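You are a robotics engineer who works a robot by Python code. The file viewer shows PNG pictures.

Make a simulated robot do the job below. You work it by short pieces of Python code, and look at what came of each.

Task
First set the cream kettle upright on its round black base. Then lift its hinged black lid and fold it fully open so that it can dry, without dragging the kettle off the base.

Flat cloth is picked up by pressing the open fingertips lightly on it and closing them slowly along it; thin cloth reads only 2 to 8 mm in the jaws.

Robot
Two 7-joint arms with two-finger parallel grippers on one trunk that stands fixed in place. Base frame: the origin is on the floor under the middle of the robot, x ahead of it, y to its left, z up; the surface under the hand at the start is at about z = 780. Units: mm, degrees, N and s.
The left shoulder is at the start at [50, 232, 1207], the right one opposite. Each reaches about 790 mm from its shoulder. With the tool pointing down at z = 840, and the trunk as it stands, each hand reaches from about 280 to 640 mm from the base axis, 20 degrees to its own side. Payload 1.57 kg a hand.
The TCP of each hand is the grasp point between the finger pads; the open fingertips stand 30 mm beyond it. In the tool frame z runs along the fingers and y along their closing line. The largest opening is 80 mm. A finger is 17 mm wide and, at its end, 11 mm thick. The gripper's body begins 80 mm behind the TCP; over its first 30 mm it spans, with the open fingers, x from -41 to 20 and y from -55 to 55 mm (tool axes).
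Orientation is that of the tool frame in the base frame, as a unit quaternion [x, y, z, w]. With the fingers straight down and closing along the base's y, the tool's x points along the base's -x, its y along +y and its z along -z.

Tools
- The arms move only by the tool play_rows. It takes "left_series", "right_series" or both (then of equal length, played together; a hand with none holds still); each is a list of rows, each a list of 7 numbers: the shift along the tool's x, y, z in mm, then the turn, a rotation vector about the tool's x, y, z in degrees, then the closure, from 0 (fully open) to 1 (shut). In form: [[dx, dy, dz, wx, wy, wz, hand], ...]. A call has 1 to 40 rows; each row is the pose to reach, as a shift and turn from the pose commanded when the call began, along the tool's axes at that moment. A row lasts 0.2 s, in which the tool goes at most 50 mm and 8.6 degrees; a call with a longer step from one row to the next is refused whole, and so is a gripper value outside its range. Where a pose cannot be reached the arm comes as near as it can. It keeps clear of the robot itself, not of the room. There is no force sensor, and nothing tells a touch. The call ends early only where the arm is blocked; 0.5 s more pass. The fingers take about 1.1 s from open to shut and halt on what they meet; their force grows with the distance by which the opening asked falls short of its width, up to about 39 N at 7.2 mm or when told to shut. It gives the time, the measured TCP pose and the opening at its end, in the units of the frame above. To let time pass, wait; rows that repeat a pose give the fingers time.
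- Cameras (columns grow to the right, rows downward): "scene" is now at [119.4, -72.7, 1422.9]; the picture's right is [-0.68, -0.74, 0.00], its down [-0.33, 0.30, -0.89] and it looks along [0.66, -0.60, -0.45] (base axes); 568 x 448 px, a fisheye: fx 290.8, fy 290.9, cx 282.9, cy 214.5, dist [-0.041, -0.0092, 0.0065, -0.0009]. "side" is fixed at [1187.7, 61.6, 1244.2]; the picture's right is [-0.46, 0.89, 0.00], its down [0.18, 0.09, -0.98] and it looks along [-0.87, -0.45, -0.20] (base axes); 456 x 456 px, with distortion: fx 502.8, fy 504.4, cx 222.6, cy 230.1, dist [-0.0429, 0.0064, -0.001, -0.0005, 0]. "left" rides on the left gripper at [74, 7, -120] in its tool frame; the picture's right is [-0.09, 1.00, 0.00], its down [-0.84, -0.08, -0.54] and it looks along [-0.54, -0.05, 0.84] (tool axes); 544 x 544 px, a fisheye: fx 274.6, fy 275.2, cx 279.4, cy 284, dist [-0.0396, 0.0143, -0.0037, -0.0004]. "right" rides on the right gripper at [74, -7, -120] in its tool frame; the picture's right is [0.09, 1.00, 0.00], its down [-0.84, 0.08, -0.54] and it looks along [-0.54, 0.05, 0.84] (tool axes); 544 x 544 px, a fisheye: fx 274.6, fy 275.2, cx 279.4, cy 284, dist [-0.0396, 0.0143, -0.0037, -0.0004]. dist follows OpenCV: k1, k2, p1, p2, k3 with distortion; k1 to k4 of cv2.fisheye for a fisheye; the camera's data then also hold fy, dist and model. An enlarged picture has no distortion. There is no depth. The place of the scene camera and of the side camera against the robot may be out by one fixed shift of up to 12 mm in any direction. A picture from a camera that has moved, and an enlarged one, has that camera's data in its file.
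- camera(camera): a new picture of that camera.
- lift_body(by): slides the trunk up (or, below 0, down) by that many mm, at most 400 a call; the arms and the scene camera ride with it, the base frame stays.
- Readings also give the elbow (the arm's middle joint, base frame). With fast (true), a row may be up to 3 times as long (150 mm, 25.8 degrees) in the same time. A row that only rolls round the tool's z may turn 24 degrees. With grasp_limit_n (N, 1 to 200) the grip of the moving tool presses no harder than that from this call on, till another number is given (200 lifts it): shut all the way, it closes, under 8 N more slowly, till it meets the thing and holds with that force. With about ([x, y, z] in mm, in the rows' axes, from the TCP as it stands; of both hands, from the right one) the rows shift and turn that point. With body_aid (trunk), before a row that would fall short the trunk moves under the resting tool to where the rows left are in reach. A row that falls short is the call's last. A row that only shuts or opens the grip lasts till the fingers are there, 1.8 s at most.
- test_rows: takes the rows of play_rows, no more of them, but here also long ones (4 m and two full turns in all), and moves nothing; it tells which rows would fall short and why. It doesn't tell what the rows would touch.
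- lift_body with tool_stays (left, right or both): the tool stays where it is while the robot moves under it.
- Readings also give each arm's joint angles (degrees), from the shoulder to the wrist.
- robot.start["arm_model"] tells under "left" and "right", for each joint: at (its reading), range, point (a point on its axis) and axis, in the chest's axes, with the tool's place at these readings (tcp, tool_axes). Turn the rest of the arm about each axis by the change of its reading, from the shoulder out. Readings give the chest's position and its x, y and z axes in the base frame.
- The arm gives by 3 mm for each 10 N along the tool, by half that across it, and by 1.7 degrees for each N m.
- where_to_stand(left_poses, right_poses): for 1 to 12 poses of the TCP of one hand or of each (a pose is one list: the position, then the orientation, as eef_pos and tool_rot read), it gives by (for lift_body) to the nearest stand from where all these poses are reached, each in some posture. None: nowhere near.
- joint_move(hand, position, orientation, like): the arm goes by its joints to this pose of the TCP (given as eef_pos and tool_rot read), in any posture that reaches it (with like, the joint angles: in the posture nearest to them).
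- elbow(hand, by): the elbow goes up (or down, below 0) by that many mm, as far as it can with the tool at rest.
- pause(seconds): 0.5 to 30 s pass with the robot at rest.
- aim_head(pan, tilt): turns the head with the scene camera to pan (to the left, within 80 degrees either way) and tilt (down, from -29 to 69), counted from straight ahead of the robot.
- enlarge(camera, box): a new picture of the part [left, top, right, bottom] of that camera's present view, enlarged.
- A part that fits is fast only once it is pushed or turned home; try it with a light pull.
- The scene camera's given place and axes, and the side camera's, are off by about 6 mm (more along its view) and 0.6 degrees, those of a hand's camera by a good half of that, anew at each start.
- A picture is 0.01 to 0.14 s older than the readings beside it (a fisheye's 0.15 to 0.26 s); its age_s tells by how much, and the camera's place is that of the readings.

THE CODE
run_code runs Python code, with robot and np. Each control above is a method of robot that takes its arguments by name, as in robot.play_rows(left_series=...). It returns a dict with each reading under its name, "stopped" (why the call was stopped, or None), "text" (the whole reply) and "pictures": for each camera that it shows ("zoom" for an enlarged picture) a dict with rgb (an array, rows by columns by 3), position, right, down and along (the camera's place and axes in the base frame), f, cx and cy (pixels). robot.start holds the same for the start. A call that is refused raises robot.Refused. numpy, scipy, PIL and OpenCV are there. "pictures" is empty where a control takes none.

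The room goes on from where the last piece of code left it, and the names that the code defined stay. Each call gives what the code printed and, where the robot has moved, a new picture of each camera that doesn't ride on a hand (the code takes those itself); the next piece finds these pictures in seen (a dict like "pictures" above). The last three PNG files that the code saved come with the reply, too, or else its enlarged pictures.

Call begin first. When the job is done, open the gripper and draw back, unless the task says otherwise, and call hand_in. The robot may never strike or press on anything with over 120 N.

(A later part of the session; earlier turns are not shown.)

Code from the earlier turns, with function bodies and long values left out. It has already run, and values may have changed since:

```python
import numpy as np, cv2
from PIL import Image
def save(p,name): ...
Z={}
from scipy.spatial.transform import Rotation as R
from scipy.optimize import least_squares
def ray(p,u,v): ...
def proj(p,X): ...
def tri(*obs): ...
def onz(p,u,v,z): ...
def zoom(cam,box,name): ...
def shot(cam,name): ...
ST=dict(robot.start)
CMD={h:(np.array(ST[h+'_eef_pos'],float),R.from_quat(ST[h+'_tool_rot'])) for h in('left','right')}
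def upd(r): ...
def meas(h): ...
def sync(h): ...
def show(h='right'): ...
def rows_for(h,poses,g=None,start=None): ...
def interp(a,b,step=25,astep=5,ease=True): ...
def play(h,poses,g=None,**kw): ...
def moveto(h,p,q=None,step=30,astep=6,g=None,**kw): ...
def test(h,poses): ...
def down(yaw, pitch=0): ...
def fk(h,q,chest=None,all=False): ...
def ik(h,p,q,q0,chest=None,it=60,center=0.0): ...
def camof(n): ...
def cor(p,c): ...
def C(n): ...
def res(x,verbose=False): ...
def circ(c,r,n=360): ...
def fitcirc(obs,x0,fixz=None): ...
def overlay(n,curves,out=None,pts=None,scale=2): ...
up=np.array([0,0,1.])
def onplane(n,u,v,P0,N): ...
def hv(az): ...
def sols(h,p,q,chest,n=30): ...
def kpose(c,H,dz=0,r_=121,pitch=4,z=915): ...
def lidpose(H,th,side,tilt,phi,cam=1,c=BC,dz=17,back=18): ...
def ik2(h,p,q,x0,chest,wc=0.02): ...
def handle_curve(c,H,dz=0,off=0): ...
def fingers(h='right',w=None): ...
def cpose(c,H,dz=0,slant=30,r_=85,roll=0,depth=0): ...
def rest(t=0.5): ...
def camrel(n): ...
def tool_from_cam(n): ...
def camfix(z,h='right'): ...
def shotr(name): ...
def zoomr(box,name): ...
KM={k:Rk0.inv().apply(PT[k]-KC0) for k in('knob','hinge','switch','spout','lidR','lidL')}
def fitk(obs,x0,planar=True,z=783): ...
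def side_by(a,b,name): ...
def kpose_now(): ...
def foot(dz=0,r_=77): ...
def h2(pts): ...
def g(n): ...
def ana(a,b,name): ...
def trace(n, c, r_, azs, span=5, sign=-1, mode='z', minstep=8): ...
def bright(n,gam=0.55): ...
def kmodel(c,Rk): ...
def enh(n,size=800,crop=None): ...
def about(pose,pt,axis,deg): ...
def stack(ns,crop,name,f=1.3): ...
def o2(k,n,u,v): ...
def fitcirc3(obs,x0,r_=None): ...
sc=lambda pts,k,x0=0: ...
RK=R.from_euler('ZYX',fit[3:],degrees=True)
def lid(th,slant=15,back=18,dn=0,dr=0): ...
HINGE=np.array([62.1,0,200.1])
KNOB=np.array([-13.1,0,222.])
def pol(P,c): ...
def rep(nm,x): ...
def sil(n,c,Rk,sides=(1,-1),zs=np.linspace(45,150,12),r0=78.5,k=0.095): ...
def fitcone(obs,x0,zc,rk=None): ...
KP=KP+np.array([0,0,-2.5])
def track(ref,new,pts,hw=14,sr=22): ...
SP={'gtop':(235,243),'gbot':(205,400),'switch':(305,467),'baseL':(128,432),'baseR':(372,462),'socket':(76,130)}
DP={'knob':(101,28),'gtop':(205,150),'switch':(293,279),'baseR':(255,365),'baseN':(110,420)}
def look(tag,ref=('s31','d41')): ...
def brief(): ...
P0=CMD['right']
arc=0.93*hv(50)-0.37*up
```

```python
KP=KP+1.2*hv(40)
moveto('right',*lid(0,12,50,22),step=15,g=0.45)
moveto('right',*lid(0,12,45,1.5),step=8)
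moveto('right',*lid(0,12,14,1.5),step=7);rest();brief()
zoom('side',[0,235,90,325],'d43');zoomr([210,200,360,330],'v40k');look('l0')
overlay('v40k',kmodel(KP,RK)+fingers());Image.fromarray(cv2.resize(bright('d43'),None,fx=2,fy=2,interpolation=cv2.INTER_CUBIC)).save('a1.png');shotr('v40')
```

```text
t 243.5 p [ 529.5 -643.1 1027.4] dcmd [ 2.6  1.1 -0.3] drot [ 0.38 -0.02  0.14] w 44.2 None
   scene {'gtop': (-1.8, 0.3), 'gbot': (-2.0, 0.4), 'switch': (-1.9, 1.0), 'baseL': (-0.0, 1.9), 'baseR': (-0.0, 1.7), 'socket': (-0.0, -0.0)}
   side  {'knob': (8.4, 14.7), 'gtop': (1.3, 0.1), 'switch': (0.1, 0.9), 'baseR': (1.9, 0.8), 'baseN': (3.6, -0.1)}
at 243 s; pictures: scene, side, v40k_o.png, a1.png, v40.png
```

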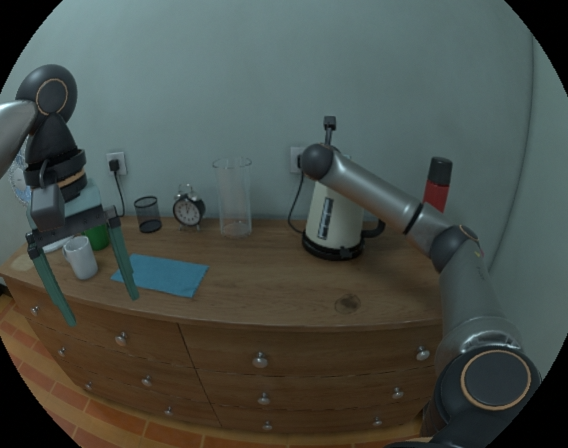

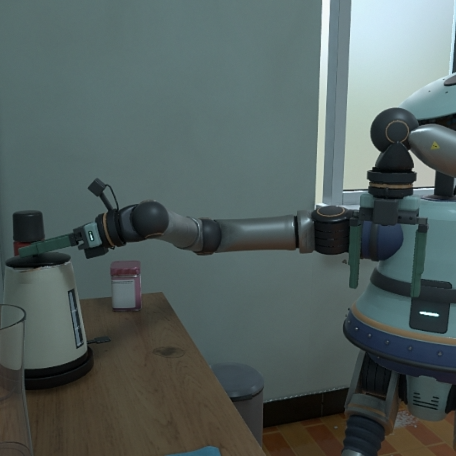

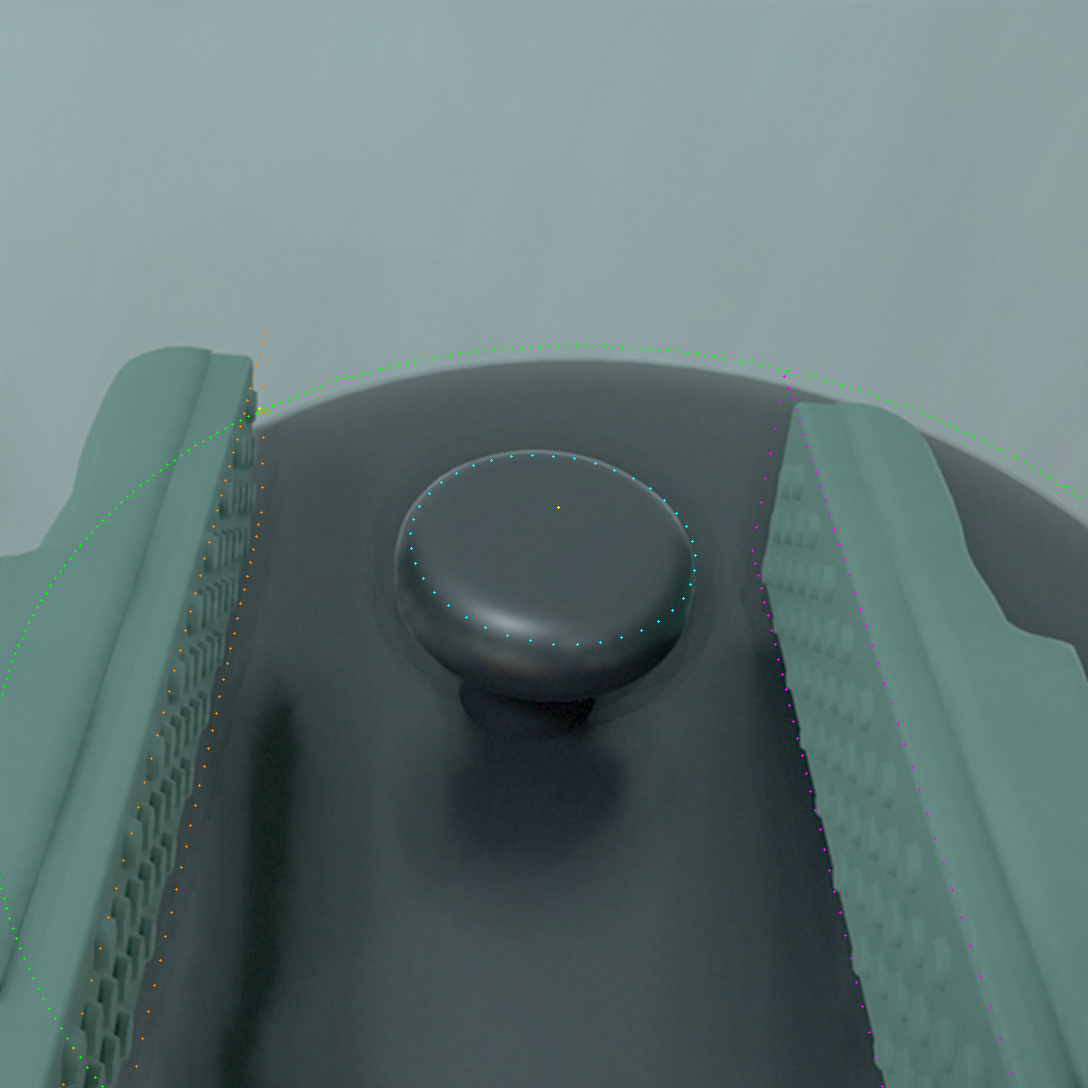

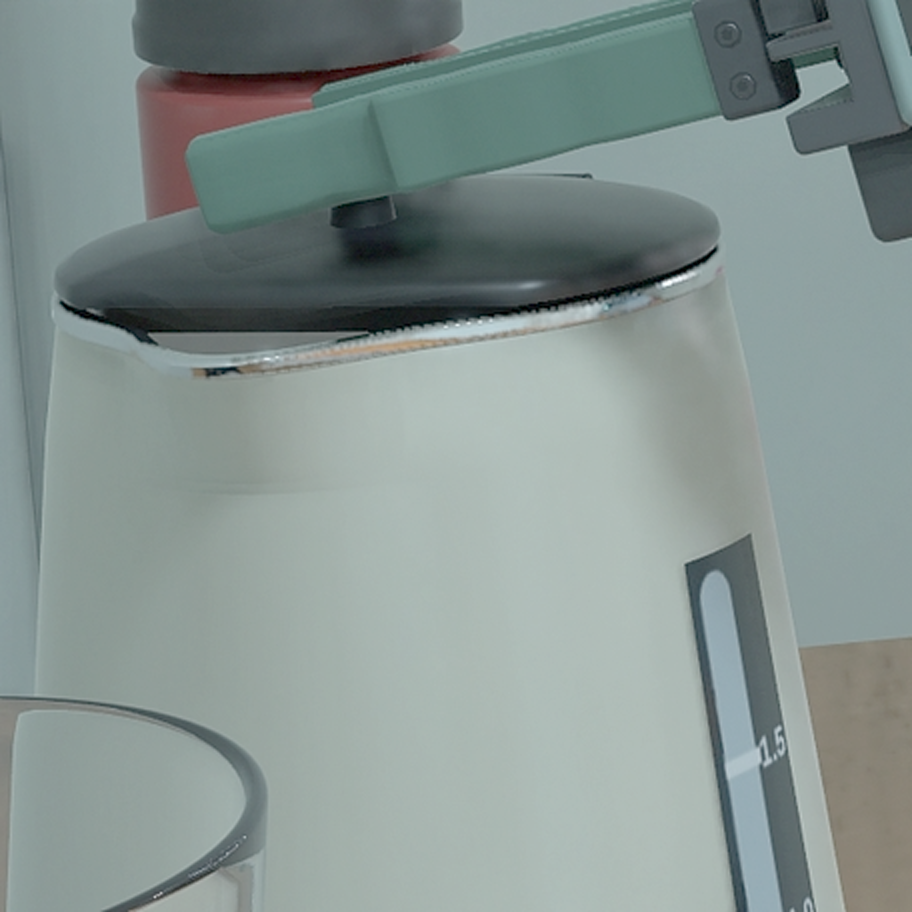

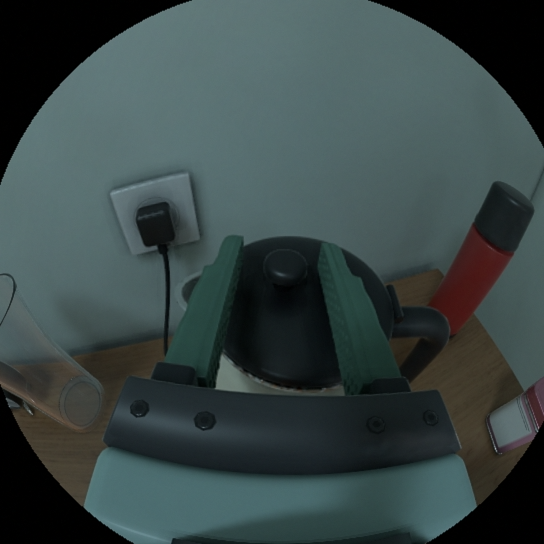

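```python
KP=KP-0.6*RK.apply([1,0,0])
des=lid(0,12,14,1.5);BIAS=(meas('right')[0]-CMD['right'][0])*0.8
play('right',[(des[0]-BIAS,des[1])]*3,g=[0.5,0.58,0.6]);rest();brief();print('err',(meas('right')[0]-des[0]).round(1))
zoomr([210,200,360,330],'v41k');Image.fromarray(cv2.resize(bright('v41k'),None,fx=1.5,fy=1.5,interpolation=cv2.INTER_CUBIC)).save('a1.png')
```

```text
t 245.3 p [ 527.7 -644.1 1027.8] dcmd [ 2.3  0.7 -0.2] drot [ 0.2   0.02 -0.03] w 32.2 None
err [ 0.3 -0.2  0. ]
at 245 s; pictures: scene, side, v41k.png, a1.png
```

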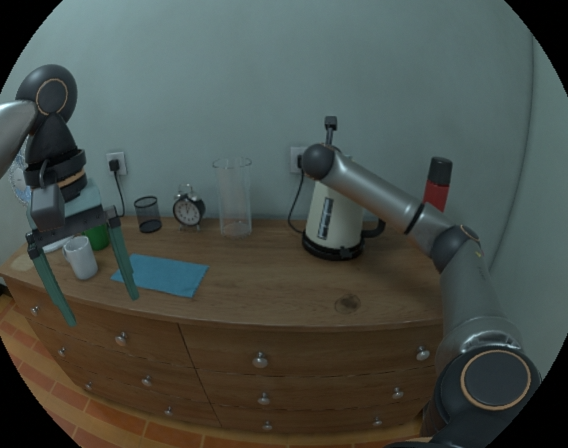

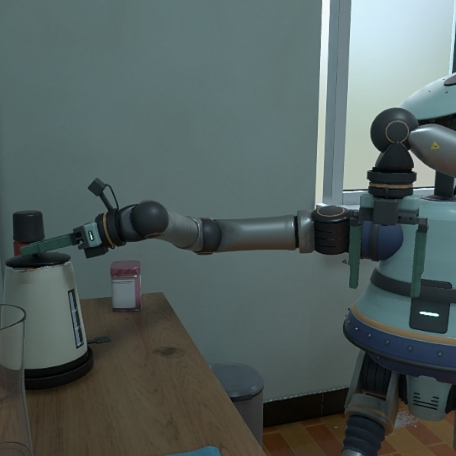

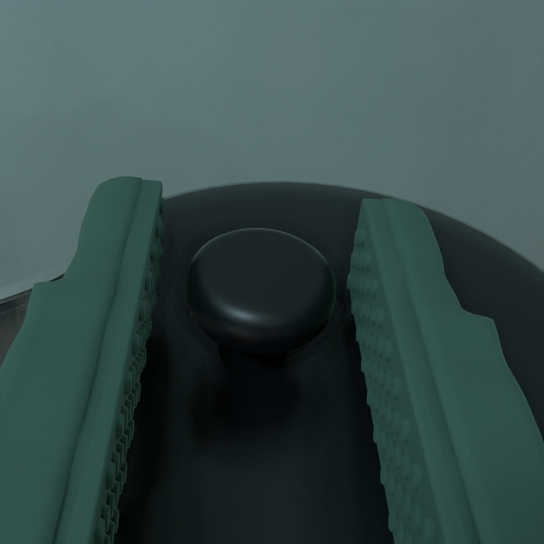

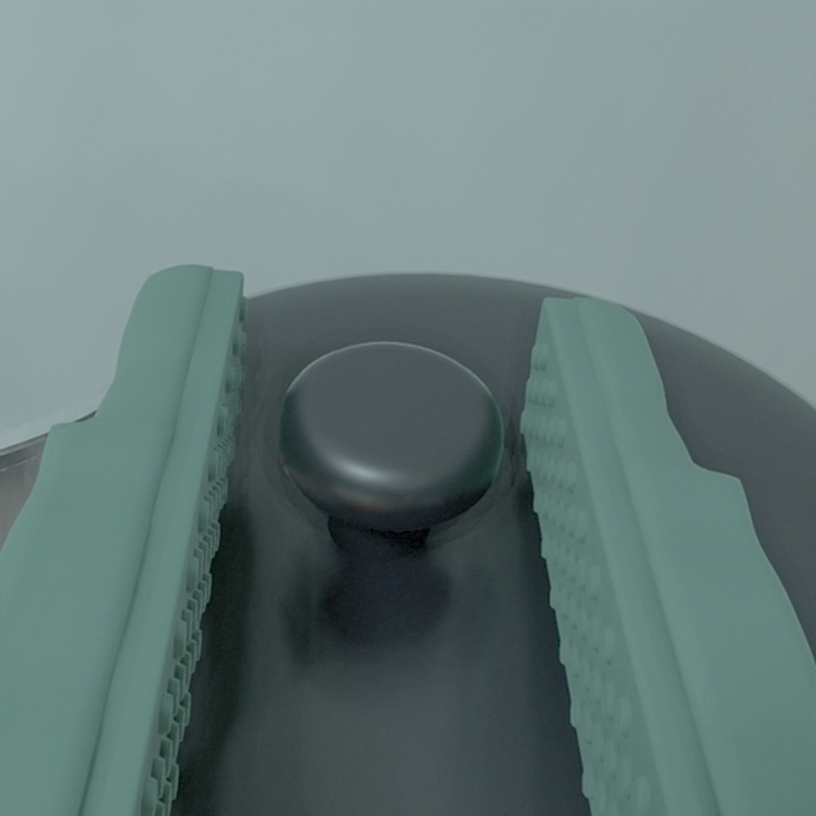

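```python
KP=KP+0.4*RK.apply([1,0,0]);BIAS=meas('right')[0]-CMD['right'][0]
def L(th): 
    p,q=lid(th,12,14,1.5);return p-BIAS,q
play('right',[L(0)]*3,g=[0.6,1,1],grasp_limit_n=6);rest(1);brief();look('l1')
TH=0
def lidto(th,step=2.5,learn=0.5):
    global TH,BIAS
    n=max(2,int(np.ceil(abs(th-TH)/step)));P=[L(t) for t in np.linspace(TH,th,n+1)[1:]]
    play('right',P+[P[-1]]);TH=th;e=meas('right')[0]-lid(th,12,14,1.5)[0]
    print('th',th,'err(kettle frame)',RK.inv().apply(e).round(1),end=' ');brief()
    BIAS=BIAS+learn*e
lidto(4,1.5);look('l2');zoomr([180,180,420,400],'v42k')
lidto(12,2);look('l3');zoomr([180,180,420,400],'v43k')
side_by('v42k','v43k','a1.png')
```

```text
t 247.9 p [ 526.  -643.4 1026.2] dcmd [ 1.2  1.4 -1.8] drot [ 0.27 -0.03  0.03] w 23.6 None
   scene {'gtop': (-1.7, 0.2), 'gbot': (-1.9, 0.4), 'switch': (-1.8, 1.0), 'baseL': (-0.1, 1.9), 'baseR': (0.3, 1.3), 'socket': (0.0, -0.0)}
   side  {'knob': (9.4, 15.2), 'gtop': (1.4, 0.0), 'switch': (-0.0, 0.9), 'baseR': (1.9, 0.7), 'baseN': (4.6, -0.1)}
th 4 err(kettle frame) [ 0.4 -2.3 -1.1] t 248.8 p [ 523.8 -643.3 1031.8] dcmd [ 1.   2.6 -1.2] drot [ 0.25 -0.2   0.3 ] w 23.6 None
   scene {'gtop': (0.3, 0.6), 'gbot': (-0.7, 0.6), 'switch': (-1.0, 1.6), 'baseL': (-0.2, 1.2), 'baseR': (0.9, 0.9), 'socket': (0.1, -0.0)}
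   side  {'knob': (3.3, -1.9), 'gtop': (2.1, -0.1), 'switch': (1.2, 0.9), 'baseR': (2.8, -0.2), 'baseN': (0.1, 0.1)}
th 12 err(kettle frame) [ 0.5  0.3 -0.4] t 250.2 p [ 519.8 -648.4 1041.9] dcmd [ 1.3  1.2 -1.2] drot [0.47 0.04 0.45] w 23.6 None
   scene {'gtop': (-0.6, -0.4), 'gbot': (-0.9, -0.1), 'switch': (-1.1, 0.0), 'baseL': (0.1, 1.7), 'baseR': (2.1, 0.8), 'socket': (0.0, 0.0)}
   side  {'knob': (-22.0, 4.1), 'gtop': (0.1, -0.2), 'switch': (-1.3, 0.0), 'baseR': (2.9, 0.8), 'baseN': (0.4, -0.1)}
at 250 s; pictures: scene, side, d_l3.png, v43k.png, a1.png
```

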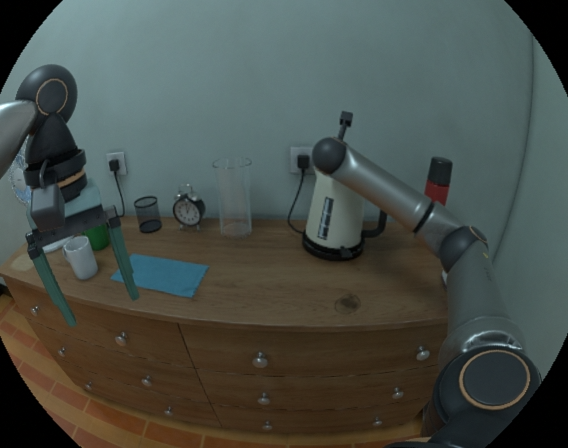

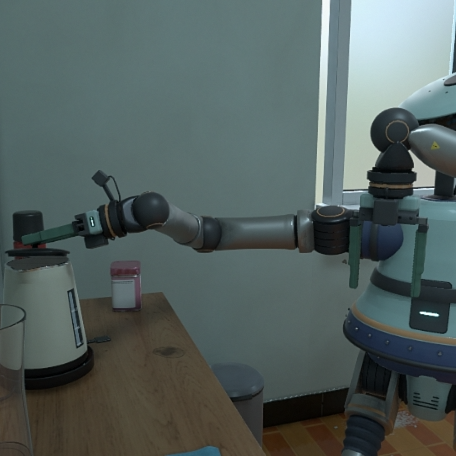

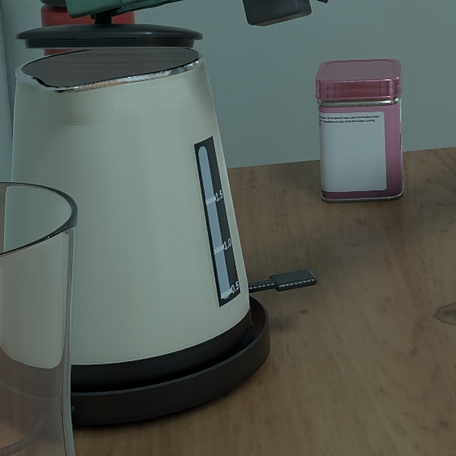

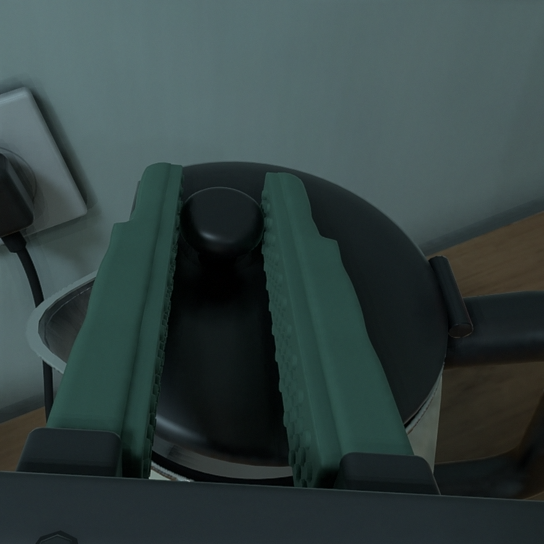

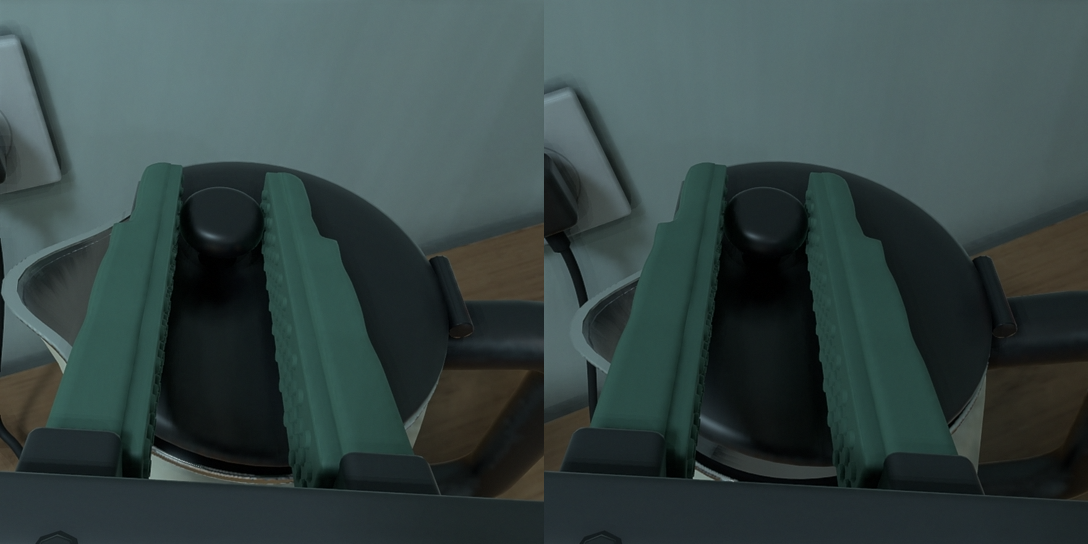

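```python
import inspect
lidto(25)
look('t25')
```

```text
th 25 err(kettle frame) [ 1.4 -0.1 -0.2] t 252.0 p [ 508.4 -654.  1055.7] dcmd [ 0.3  0.9 -1.3] drot [0.43 0.27 0.33] w 23.6 None
   scene {'gtop': (-1.0, -0.6), 'gbot': (-0.7, -0.1), 'switch': (-0.9, -0.1), 'baseL': (0.8, 3.3), 'baseR': (4.7, 0.1), 'socket': (0.0, 0.0)}
   side  {'knob': (-17.8, -2.0), 'gtop': (0.6, -0.8), 'switch': (0.6, -0.9), 'baseR': (4.8, -0.4), 'baseN': (5.4, -1.0)}
at 252 s; pictures: scene, side, s_t25.png, d_t25.png
```

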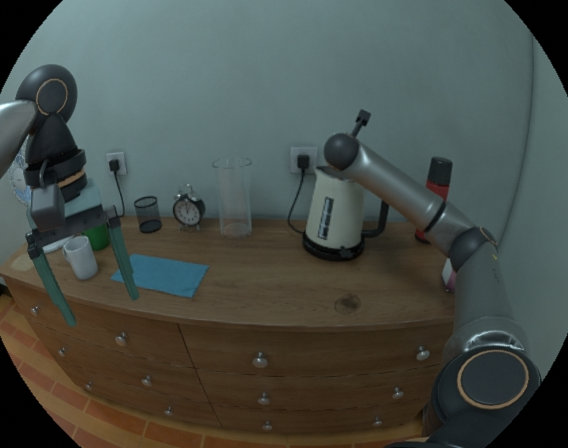

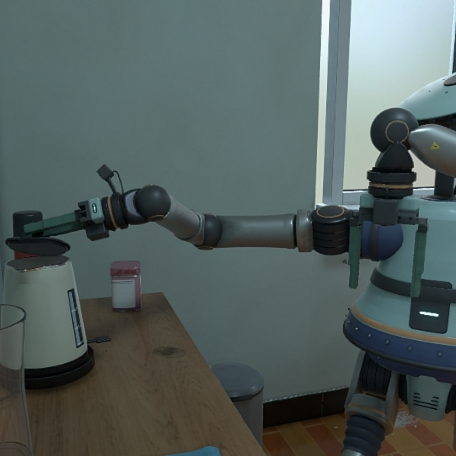

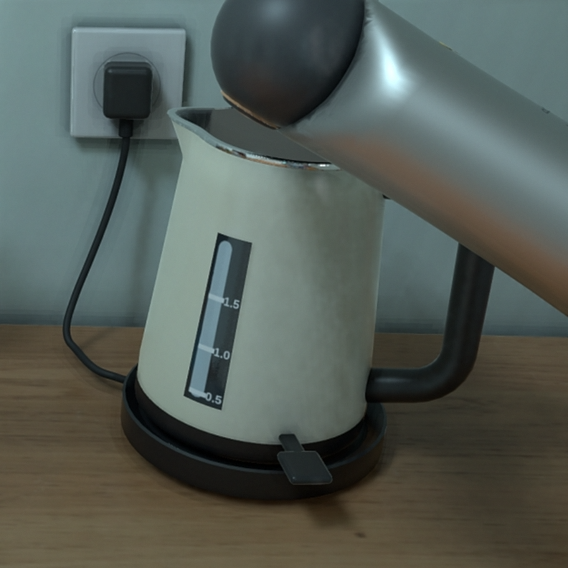

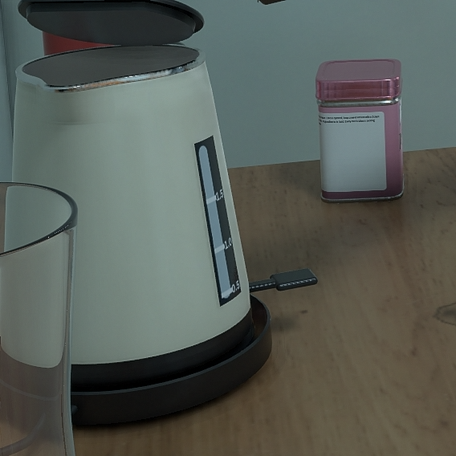

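```python
lidto(55,step=4)
look('t55')
shotr('r55')
```

```text
th 55 err(kettle frame) [-0.4  1.7 -1.3] t 254.6 p [ 478.  -671.  1073.7] dcmd [ 2.  -0.1 -2.5] drot [0.27 0.21 0.19] w 23.6 None
   scene {'gtop': (-1.3, -2.0), 'gbot': (-0.9, -1.0), 'switch': (-1.0, -1.6), 'baseL': (1.2, 3.8), 'baseR': (6.1, 0.8), 'socket': (0.0, -0.4)}
   side  {'knob': (18.8, -11.1), 'gtop': (-1.0, -1.0), 'switch': (5.4, -3.1), 'baseR': (6.8, -1.3), 'baseN': (22.0, -3.0)}
at 255 s; pictures: scene, side, s_t55.png, d_t55.png, r55.png
```

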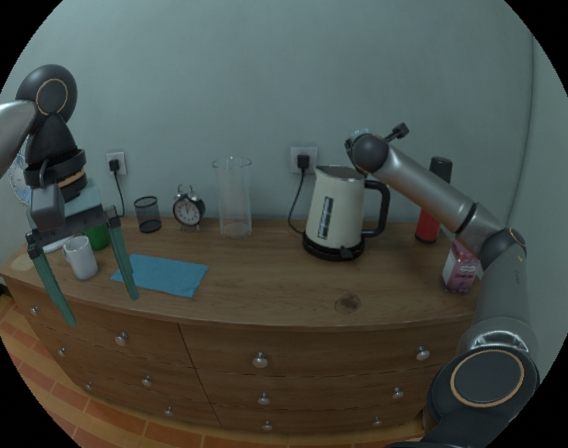

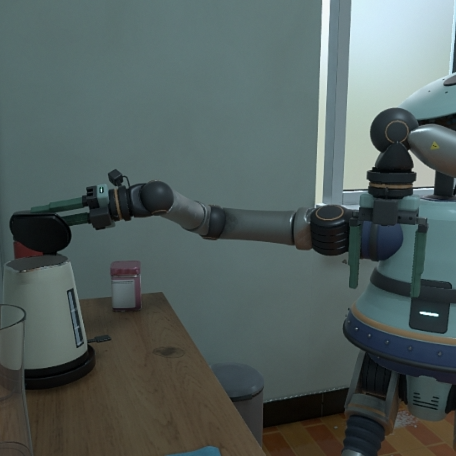

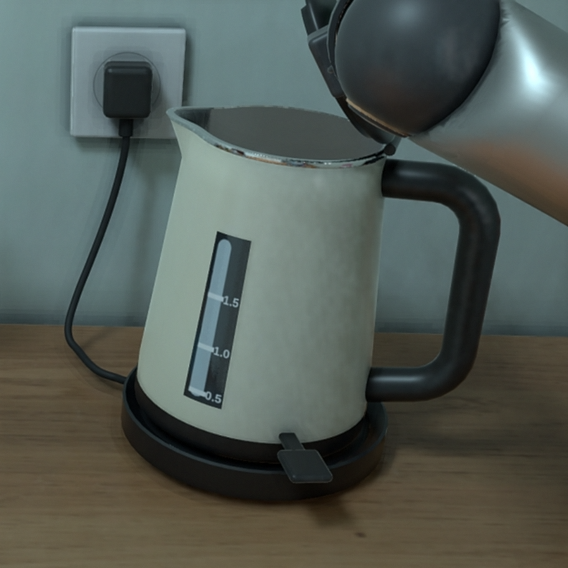

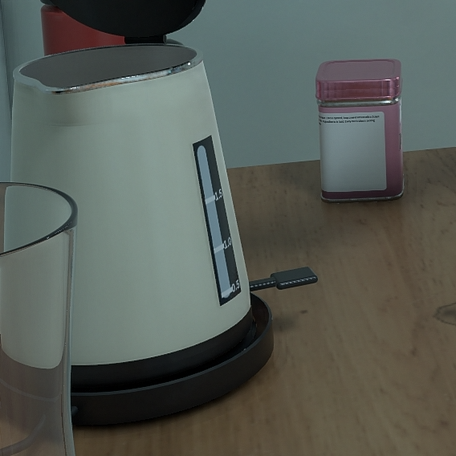

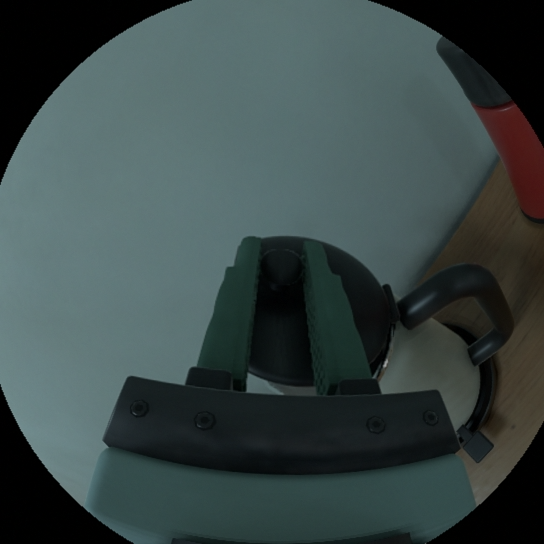

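```python
lidto(88,step=4)
look('t88')
shotr('r88')
```

```text
th 88 err(kettle frame) [0.2 0.4 0.8] t 256.7 p [ 436.  -689.4 1072.7] dcmd [ 1.4  0.1 -1. ] drot [0.26 0.15 0.09] w 23.6 None
   scene {'gtop': (5.4, -8.5), 'gbot': (4.4, -7.3), 'switch': (2.2, -6.3), 'baseL': (6.9, 1.4), 'baseR': (15.5, -0.7), 'socket': (0.1, -5.2)}
   side  {'knob': (-22.0, 1.2), 'gtop': (-2.7, -3.0), 'switch': (2.1, -3.1), 'baseR': (12.9, -5.1), 'baseN': (18.5, -6.0)}
at 257 s; pictures: scene, side, s_t88.png, d_t88.png, r88.png
```

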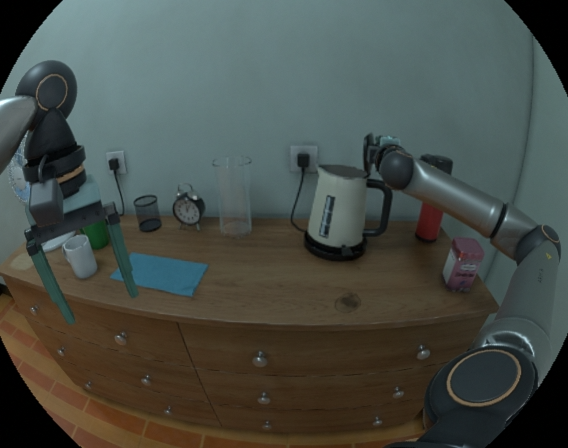

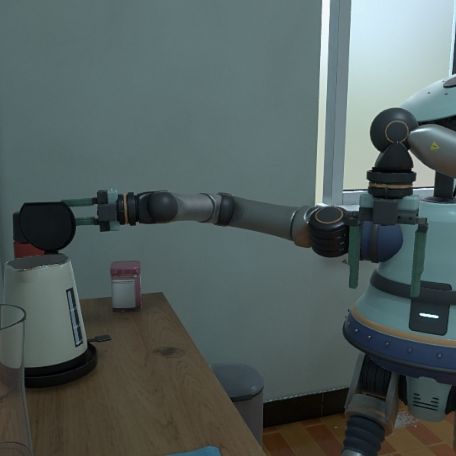

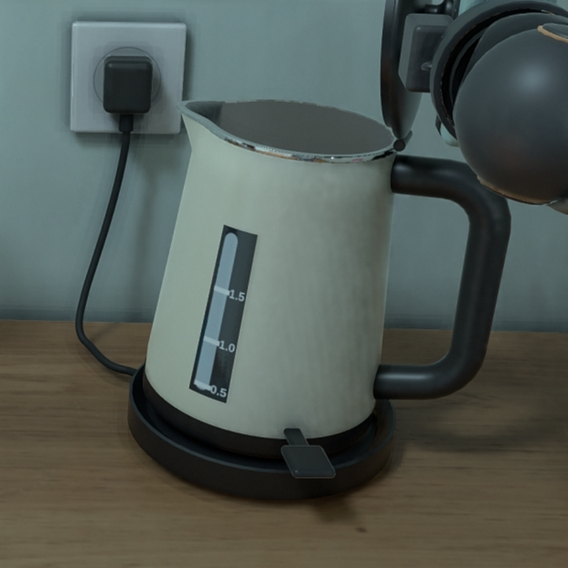

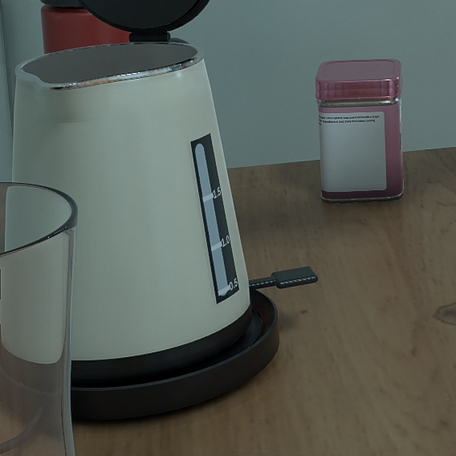

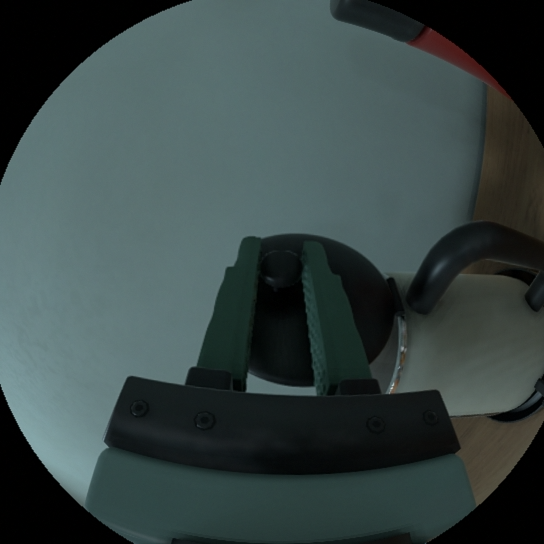

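```python
print(SP,DP)
zoom('scene',[288,195,368,275],'sb88');zoom('side',[0,310,110,420],'db88')
zoomr([180,180,420,400],'v88k')
```

```text
{'gtop': (235, 243), 'gbot': (205, 400), 'switch': (305, 467), 'baseL': (128, 432), 'baseR': (372, 462), 'socket': (76, 130)} {'knob': (101, 28), 'gtop': (205, 150), 'switch': (293, 279), 'baseR': (255, 365), 'baseN': (110, 420)}
at 257 s; pictures: sb88.png, db88.png, v88k.png
```

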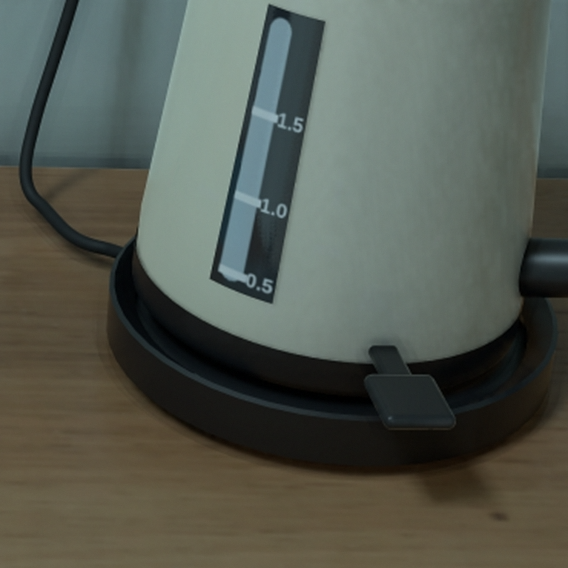

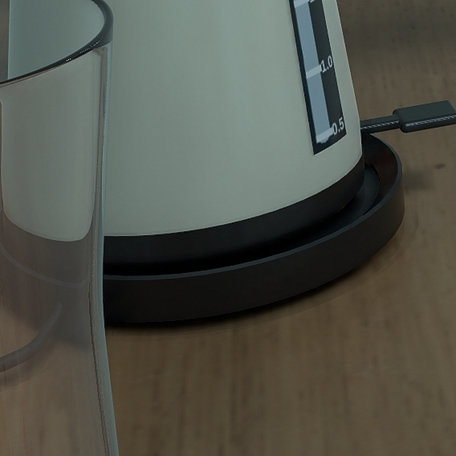

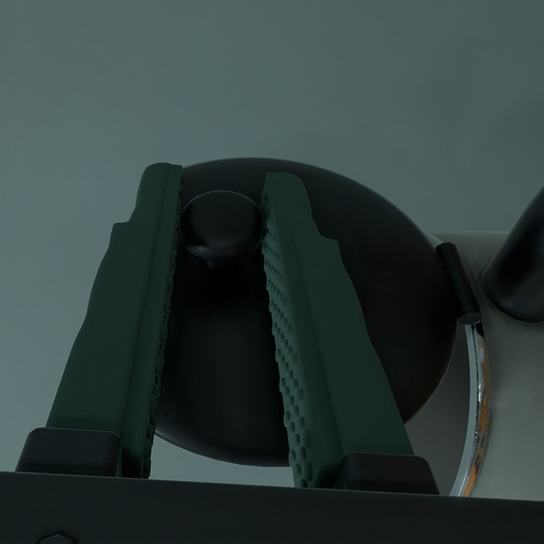

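```python
a=np.clip(255*(Z['v43k']['rgb']/255.)**0.55,0,255).astype(np.uint8);b=np.clip(255*(Z['v88k']['rgb']/255.)**0.55,0,255).astype(np.uint8)
Image.fromarray(np.concatenate([a,b],1)).save('cmp.png')
zoom('scene',[300,120,420,240],'s88w')
overlay('s88w',kmodel(KP,RK))
overlay('d_t88',kmodel(KP,RK))
print(KM)
```

```text
{'knob': array([-1.31390330e+01, -8.46291009e-03,  2.25923532e+02]), 'hinge': array([ 6.21139621e+01, -4.19372533e-02,  2.00127910e+02]), 'switch': array([ 54.6667106 , -96.48165395,  22.99732497]), 'spout': array([-79.3732029 ,   0.71039566, 193.9       ]), 'lidR': array([-41.49083373, -40.0365218 , 201.82797673]), 'lidL': array([-41.15421059,  40.0111109 , 202.85846533])}
at 257 s; pictures: s88w.png, s88w_o.png, d_t88_o.png
```

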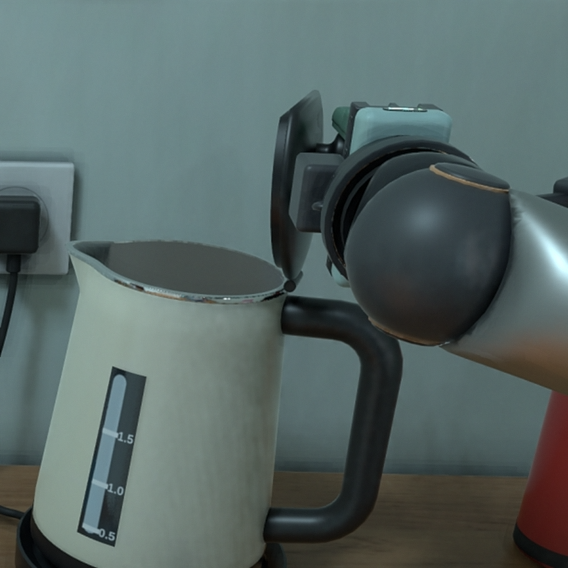

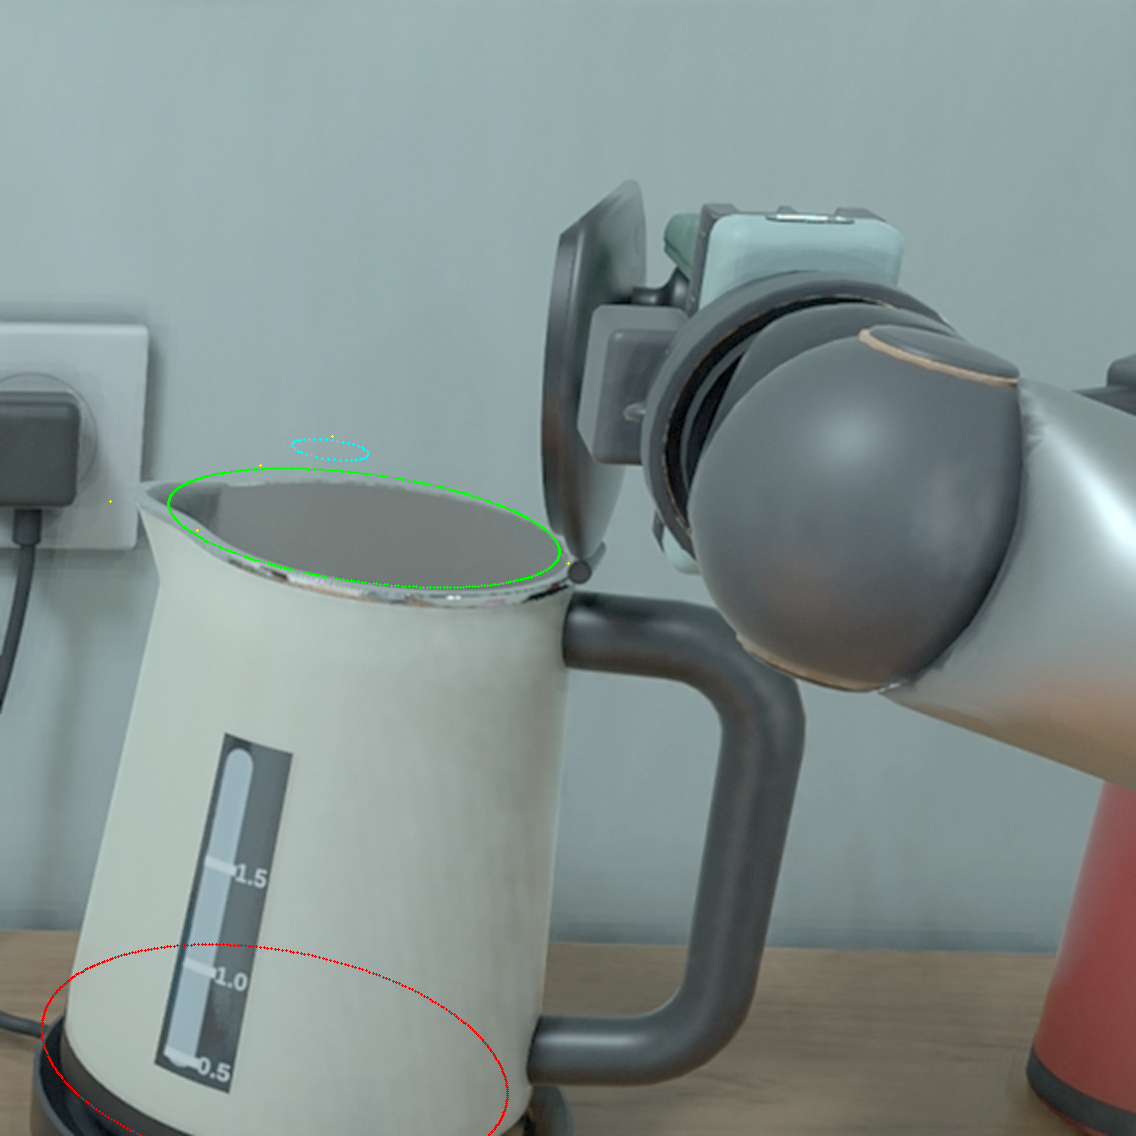

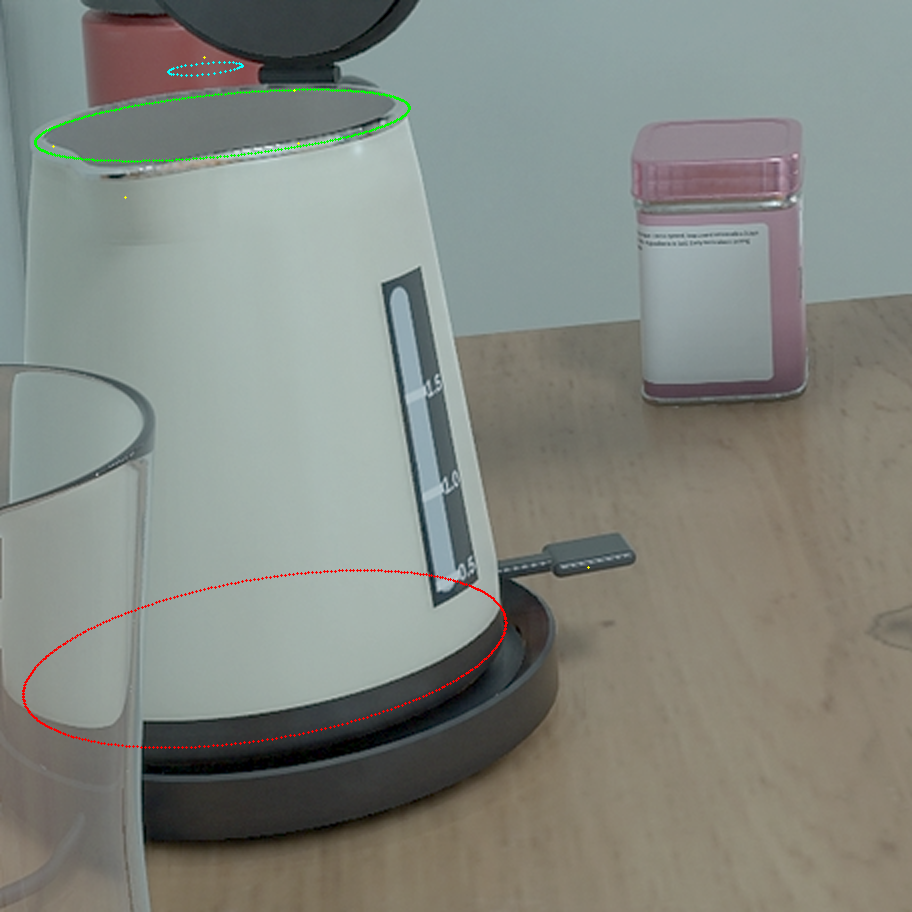

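View cmp.png

```text
The path cmp.png is not an absolute path, it should start with `/`. Maybe you meant /cmp.png?
```

```python
import os
print(os.getcwd())
a=np.clip(255*(Z['v43k']['rgb']/255.)**0.55,0,255).astype(np.uint8);b=np.clip(255*(Z['v88k']['rgb']/255.)**0.55,0,255).astype(np.uint8)
Image.fromarray(np.concatenate([a,b],1)).save('cmp.png')
Image.fromarray(np.concatenate([bright('s_t55'),bright('s_t88')],1)).save('cmp2.png')
Image.fromarray(cv2.resize(np.concatenate([bright('d_t55'),bright('d_t88')],1),None,fx=1.5,fy=1.5,interpolation=cv2.INTER_CUBIC)).save('cmp3.png')
print(Z['s_t55']['position'],Z['s_t88']['position'],Z['s31']['position'])
```

```text
/workdir/runs/start0
[ 119.8  -73.1 1229.4] [ 119.8  -73.1 1225.8] [ 119.4  -72.7 1229.6]
at 257 s; pictures: cmp.png, cmp2.png, cmp3.png
```

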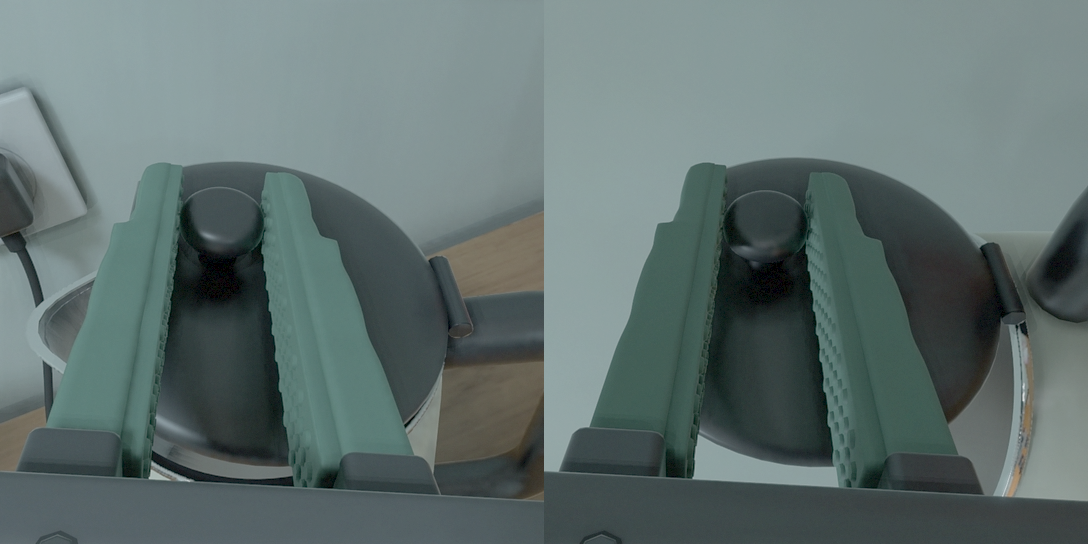

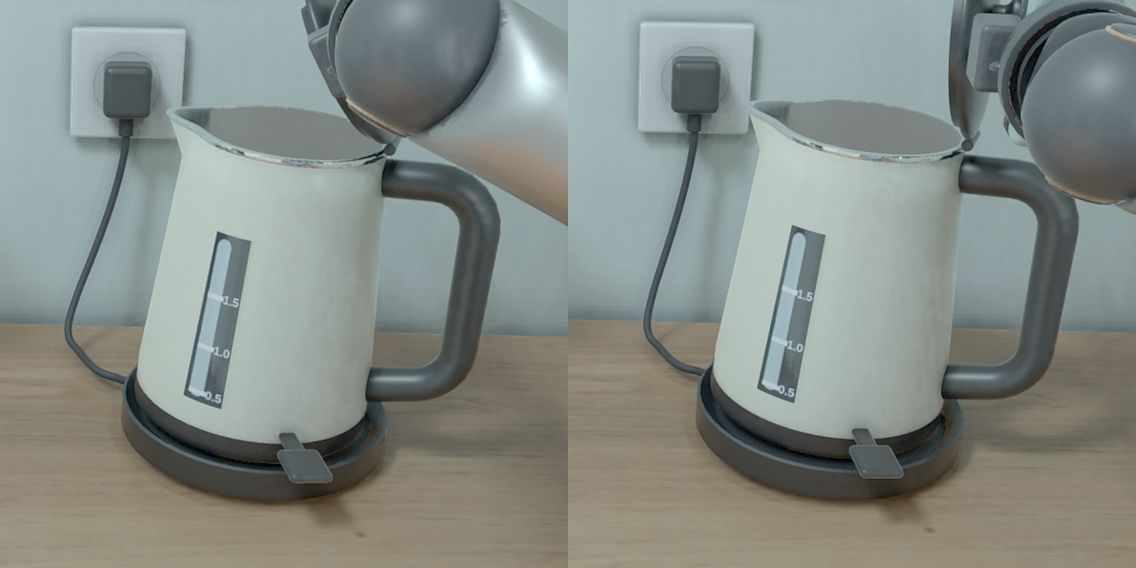

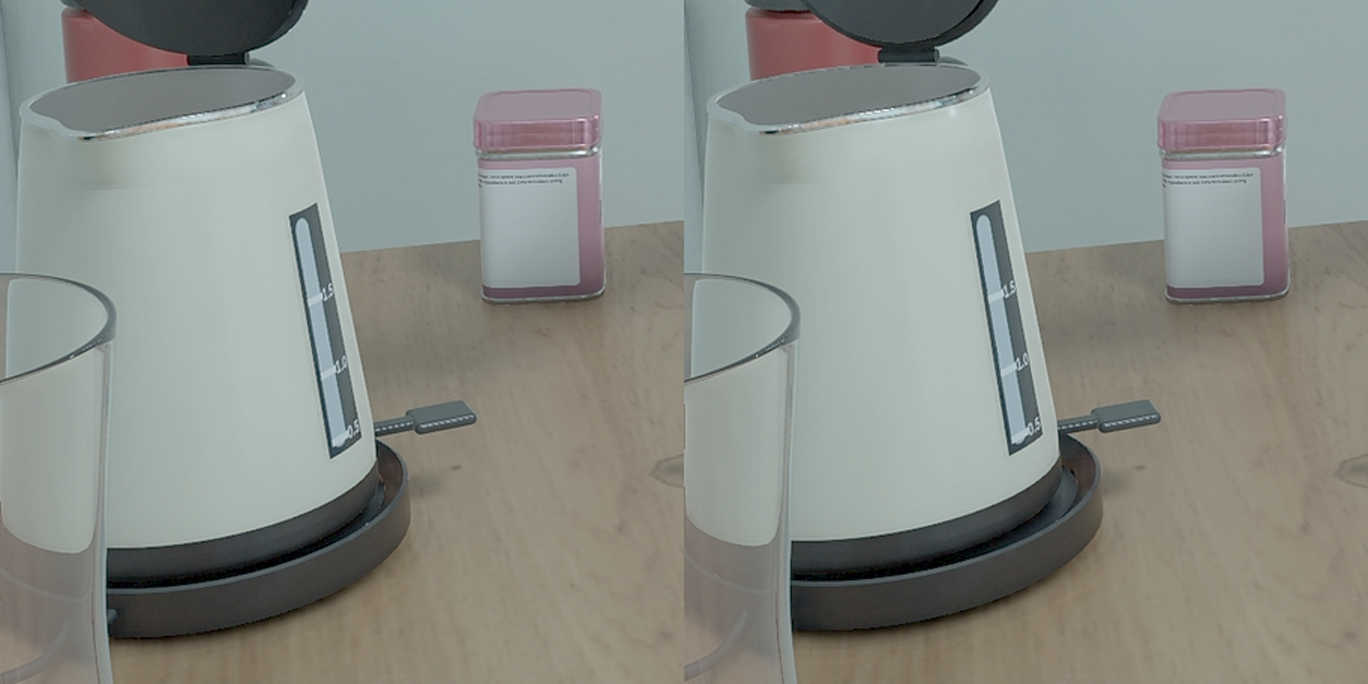

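```python
def depthpt(n,u,v,P0):
    o,d=ray(C(n),u,v);return o+d*((P0-o)@d)
def K(x): return KP+RK.apply(x)
gaz=None
# reference points in t55 pictures
Gt,_=tri((C('s_t55'),234,236),(C('d_t55'),203,139));Gb,_=tri((C('s_t55'),203,403),(C('d_t55'),230,301));print(Gt,_,Gb, RK.inv().apply(Gt-KP),RK.inv().apply(Gb-KP))
REFS={'s':('s_t55',{'gtop':((234,243),Gt),'gbot':((205,398),Gb),'gmid':((222,300),(Gt*2+Gb)/3),'switch':((305,467),K(KM['switch'])),'spout':((176,116),K(KM['spout'])),'hinge':((386,158),K([62,-12,198])),'hlow':((372,384),K([75,-5,40])),'hcor':((455,385),K([125,0,40]))}),
      'd':('d_t55',{'gtop':((205,148),Gt),'gbot':((231,292),Gb),'gmid':((216,200),(Gt*2+Gb)/3),'switch':((296,277),K(KM['switch'])),'spout':((55,84),K(KM['spout'])),'hinge':((160,40),K([62,-12,198])),'rimR':((196,55),K([10,-58,198])),'rimL':((22,68),K([-20,55,198]))})}
def kdelta(tag,verbose=True):
    obs=[]
    for c,(ref,pts) in REFS.items():
        tr=track(ref,c+'_'+tag,{k:v[0] for k,v in pts.items()},hw=12,sr=24)
        for k,((u,v),P0) in pts.items():
            obs.append((c+k,C(c+'_'+tag),depthpt(ref,u,v,P0),u+tr[k][0],v+tr[k][1]))
        if verbose: print(c,tr)
    def f(x):
        q=R.from_rotvec(x[3:],degrees=True);return np.concatenate([proj(p,np.array([KP+x[:3]+q.apply(P-KP)]))[0]-[u,v] for k,p,P,u,v in obs])
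    s=least_squares(f,np.zeros(6),loss='soft_l1');x=s.x
    q=R.from_rotvec(x[3:],degrees=True);kp=KP+x[:3];rk=q*RK
    if verbose: print({o[0]:round(float(e),1) for o,e in zip(obs,np.linalg.norm(f(x).reshape(-1,2),axis=1))})
    print('kp',kp.round(1),'rk',rk.as_euler('ZYX',degrees=True).round(1),'dhinge(k)',RK.inv().apply(kp+rk.apply(HINGE)-K(HINGE)).round(1))
    return kp,rk
kp2,rk2=kdelta('t88')
```

```text
[ 509.2 -595.8  951.6] [0.3, 0.3] [ 510.  -579.5  840.5] [-13.21803975 -62.17343741 148.30696596] [-14.66838455 -72.49137329  36.49919924]
s {'gtop': (6.8, -6.2), 'gbot': (5.2, -6.2), 'gmid': (5.9, -6.2), 'switch': (2.4, -4.9), 'spout': (11.2, -6.0), 'hinge': (10.0, -4.3), 'hlow': (7.7, -2.7), 'hcor': (9.4, -1.8)}
d {'gtop': (-1.6, -2.1), 'gbot': (-2.5, -1.8), 'gmid': (-1.9, -2.0), 'switch': (-3.5, 0.0), 'spout': (-1.2, -3.9), 'hinge': (2.8, -2.4), 'rimR': (1.3, -1.9), 'rimL': (2.3, -2.9)}
{'sgtop': 0.2, 'sgbot': 0.3, 'sgmid': 0.4, 'sswitch': 1.1, 'sspout': 1.2, 'shinge': 0.2, 'shlow': 0.5, 'shcor': 1.1, 'dgtop': 0.4, 'dgbot': 0.3, 'dgmid': 0.2, 'dswitch': 3.2, 'dspout': 0.5, 'dhinge': 1.1, 'drimR': 0.8, 'drimL': 1.0}
kp [ 526.2 -653.3  801. ] rk [-156.5    3.5   -1.8] dhinge(k) [ 5.7 -0.6  0.2]
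at 257 s; pictures: none, as the robot has not moved
```

```python
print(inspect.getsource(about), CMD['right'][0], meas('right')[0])
def lidang(kp,rk):
    p,q=meas('right'); kn=p+q.apply(KNT); v=rk.inv().apply(kn-(kp+rk.apply(HINGE)));v0=np.array(KNOB)-np.array(HINGE)
    return round(float(np.degrees(np.arctan2(v[2],-v[0])-np.arctan2(v0[2],-v0[0]))),1), round(float(np.hypot(v[0],v[2])),1), round(float(v[1]),1)
p0,q0=lid(0,12,14,1.5);KNT=q0.inv().apply(K(KNOB)-p0);print(KNT,lidang(kp2,rk2))
def turn(kp,rk,d,step=4):
    n=max(2,int(np.ceil(abs(d)/step)));c=CMD['right']
    P=[about(c,kp+rk.apply(HINGE),rk.as_matrix()[:,1],t) for t in np.linspace(0,d,n+1)[1:]]
    play('right',P);brief()
turn(kp2,rk2,14)
look('t98');kp3,rk3=kdelta('t98');print(lidang(kp3,rk3))
zoomr([180,180,420,400],'v98k')
```

```text
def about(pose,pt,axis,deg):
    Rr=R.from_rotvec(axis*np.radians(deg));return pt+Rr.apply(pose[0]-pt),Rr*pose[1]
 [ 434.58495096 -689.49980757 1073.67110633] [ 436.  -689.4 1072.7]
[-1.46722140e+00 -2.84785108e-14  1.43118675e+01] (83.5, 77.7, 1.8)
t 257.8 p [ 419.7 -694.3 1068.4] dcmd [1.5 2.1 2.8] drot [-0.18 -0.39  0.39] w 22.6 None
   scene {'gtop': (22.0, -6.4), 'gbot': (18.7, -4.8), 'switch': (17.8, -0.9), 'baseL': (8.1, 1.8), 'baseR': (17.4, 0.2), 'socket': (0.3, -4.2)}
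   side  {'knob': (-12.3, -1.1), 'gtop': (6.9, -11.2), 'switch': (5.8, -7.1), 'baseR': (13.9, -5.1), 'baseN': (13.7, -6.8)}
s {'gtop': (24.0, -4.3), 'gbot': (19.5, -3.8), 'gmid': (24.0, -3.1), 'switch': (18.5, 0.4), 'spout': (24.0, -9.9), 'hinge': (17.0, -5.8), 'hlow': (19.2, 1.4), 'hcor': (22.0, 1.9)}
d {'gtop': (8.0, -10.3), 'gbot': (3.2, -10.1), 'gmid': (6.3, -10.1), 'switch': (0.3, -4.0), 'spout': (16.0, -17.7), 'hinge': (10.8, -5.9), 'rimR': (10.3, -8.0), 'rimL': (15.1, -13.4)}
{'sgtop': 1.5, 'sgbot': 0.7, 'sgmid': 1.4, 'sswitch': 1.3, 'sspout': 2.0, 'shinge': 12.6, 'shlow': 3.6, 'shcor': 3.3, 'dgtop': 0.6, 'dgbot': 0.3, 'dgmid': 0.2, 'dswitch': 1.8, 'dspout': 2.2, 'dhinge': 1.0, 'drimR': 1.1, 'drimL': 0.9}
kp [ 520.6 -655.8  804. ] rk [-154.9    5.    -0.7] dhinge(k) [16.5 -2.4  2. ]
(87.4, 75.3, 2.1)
at 258 s; pictures: scene, side, s_t98.png, d_t98.png, v98k.png
```

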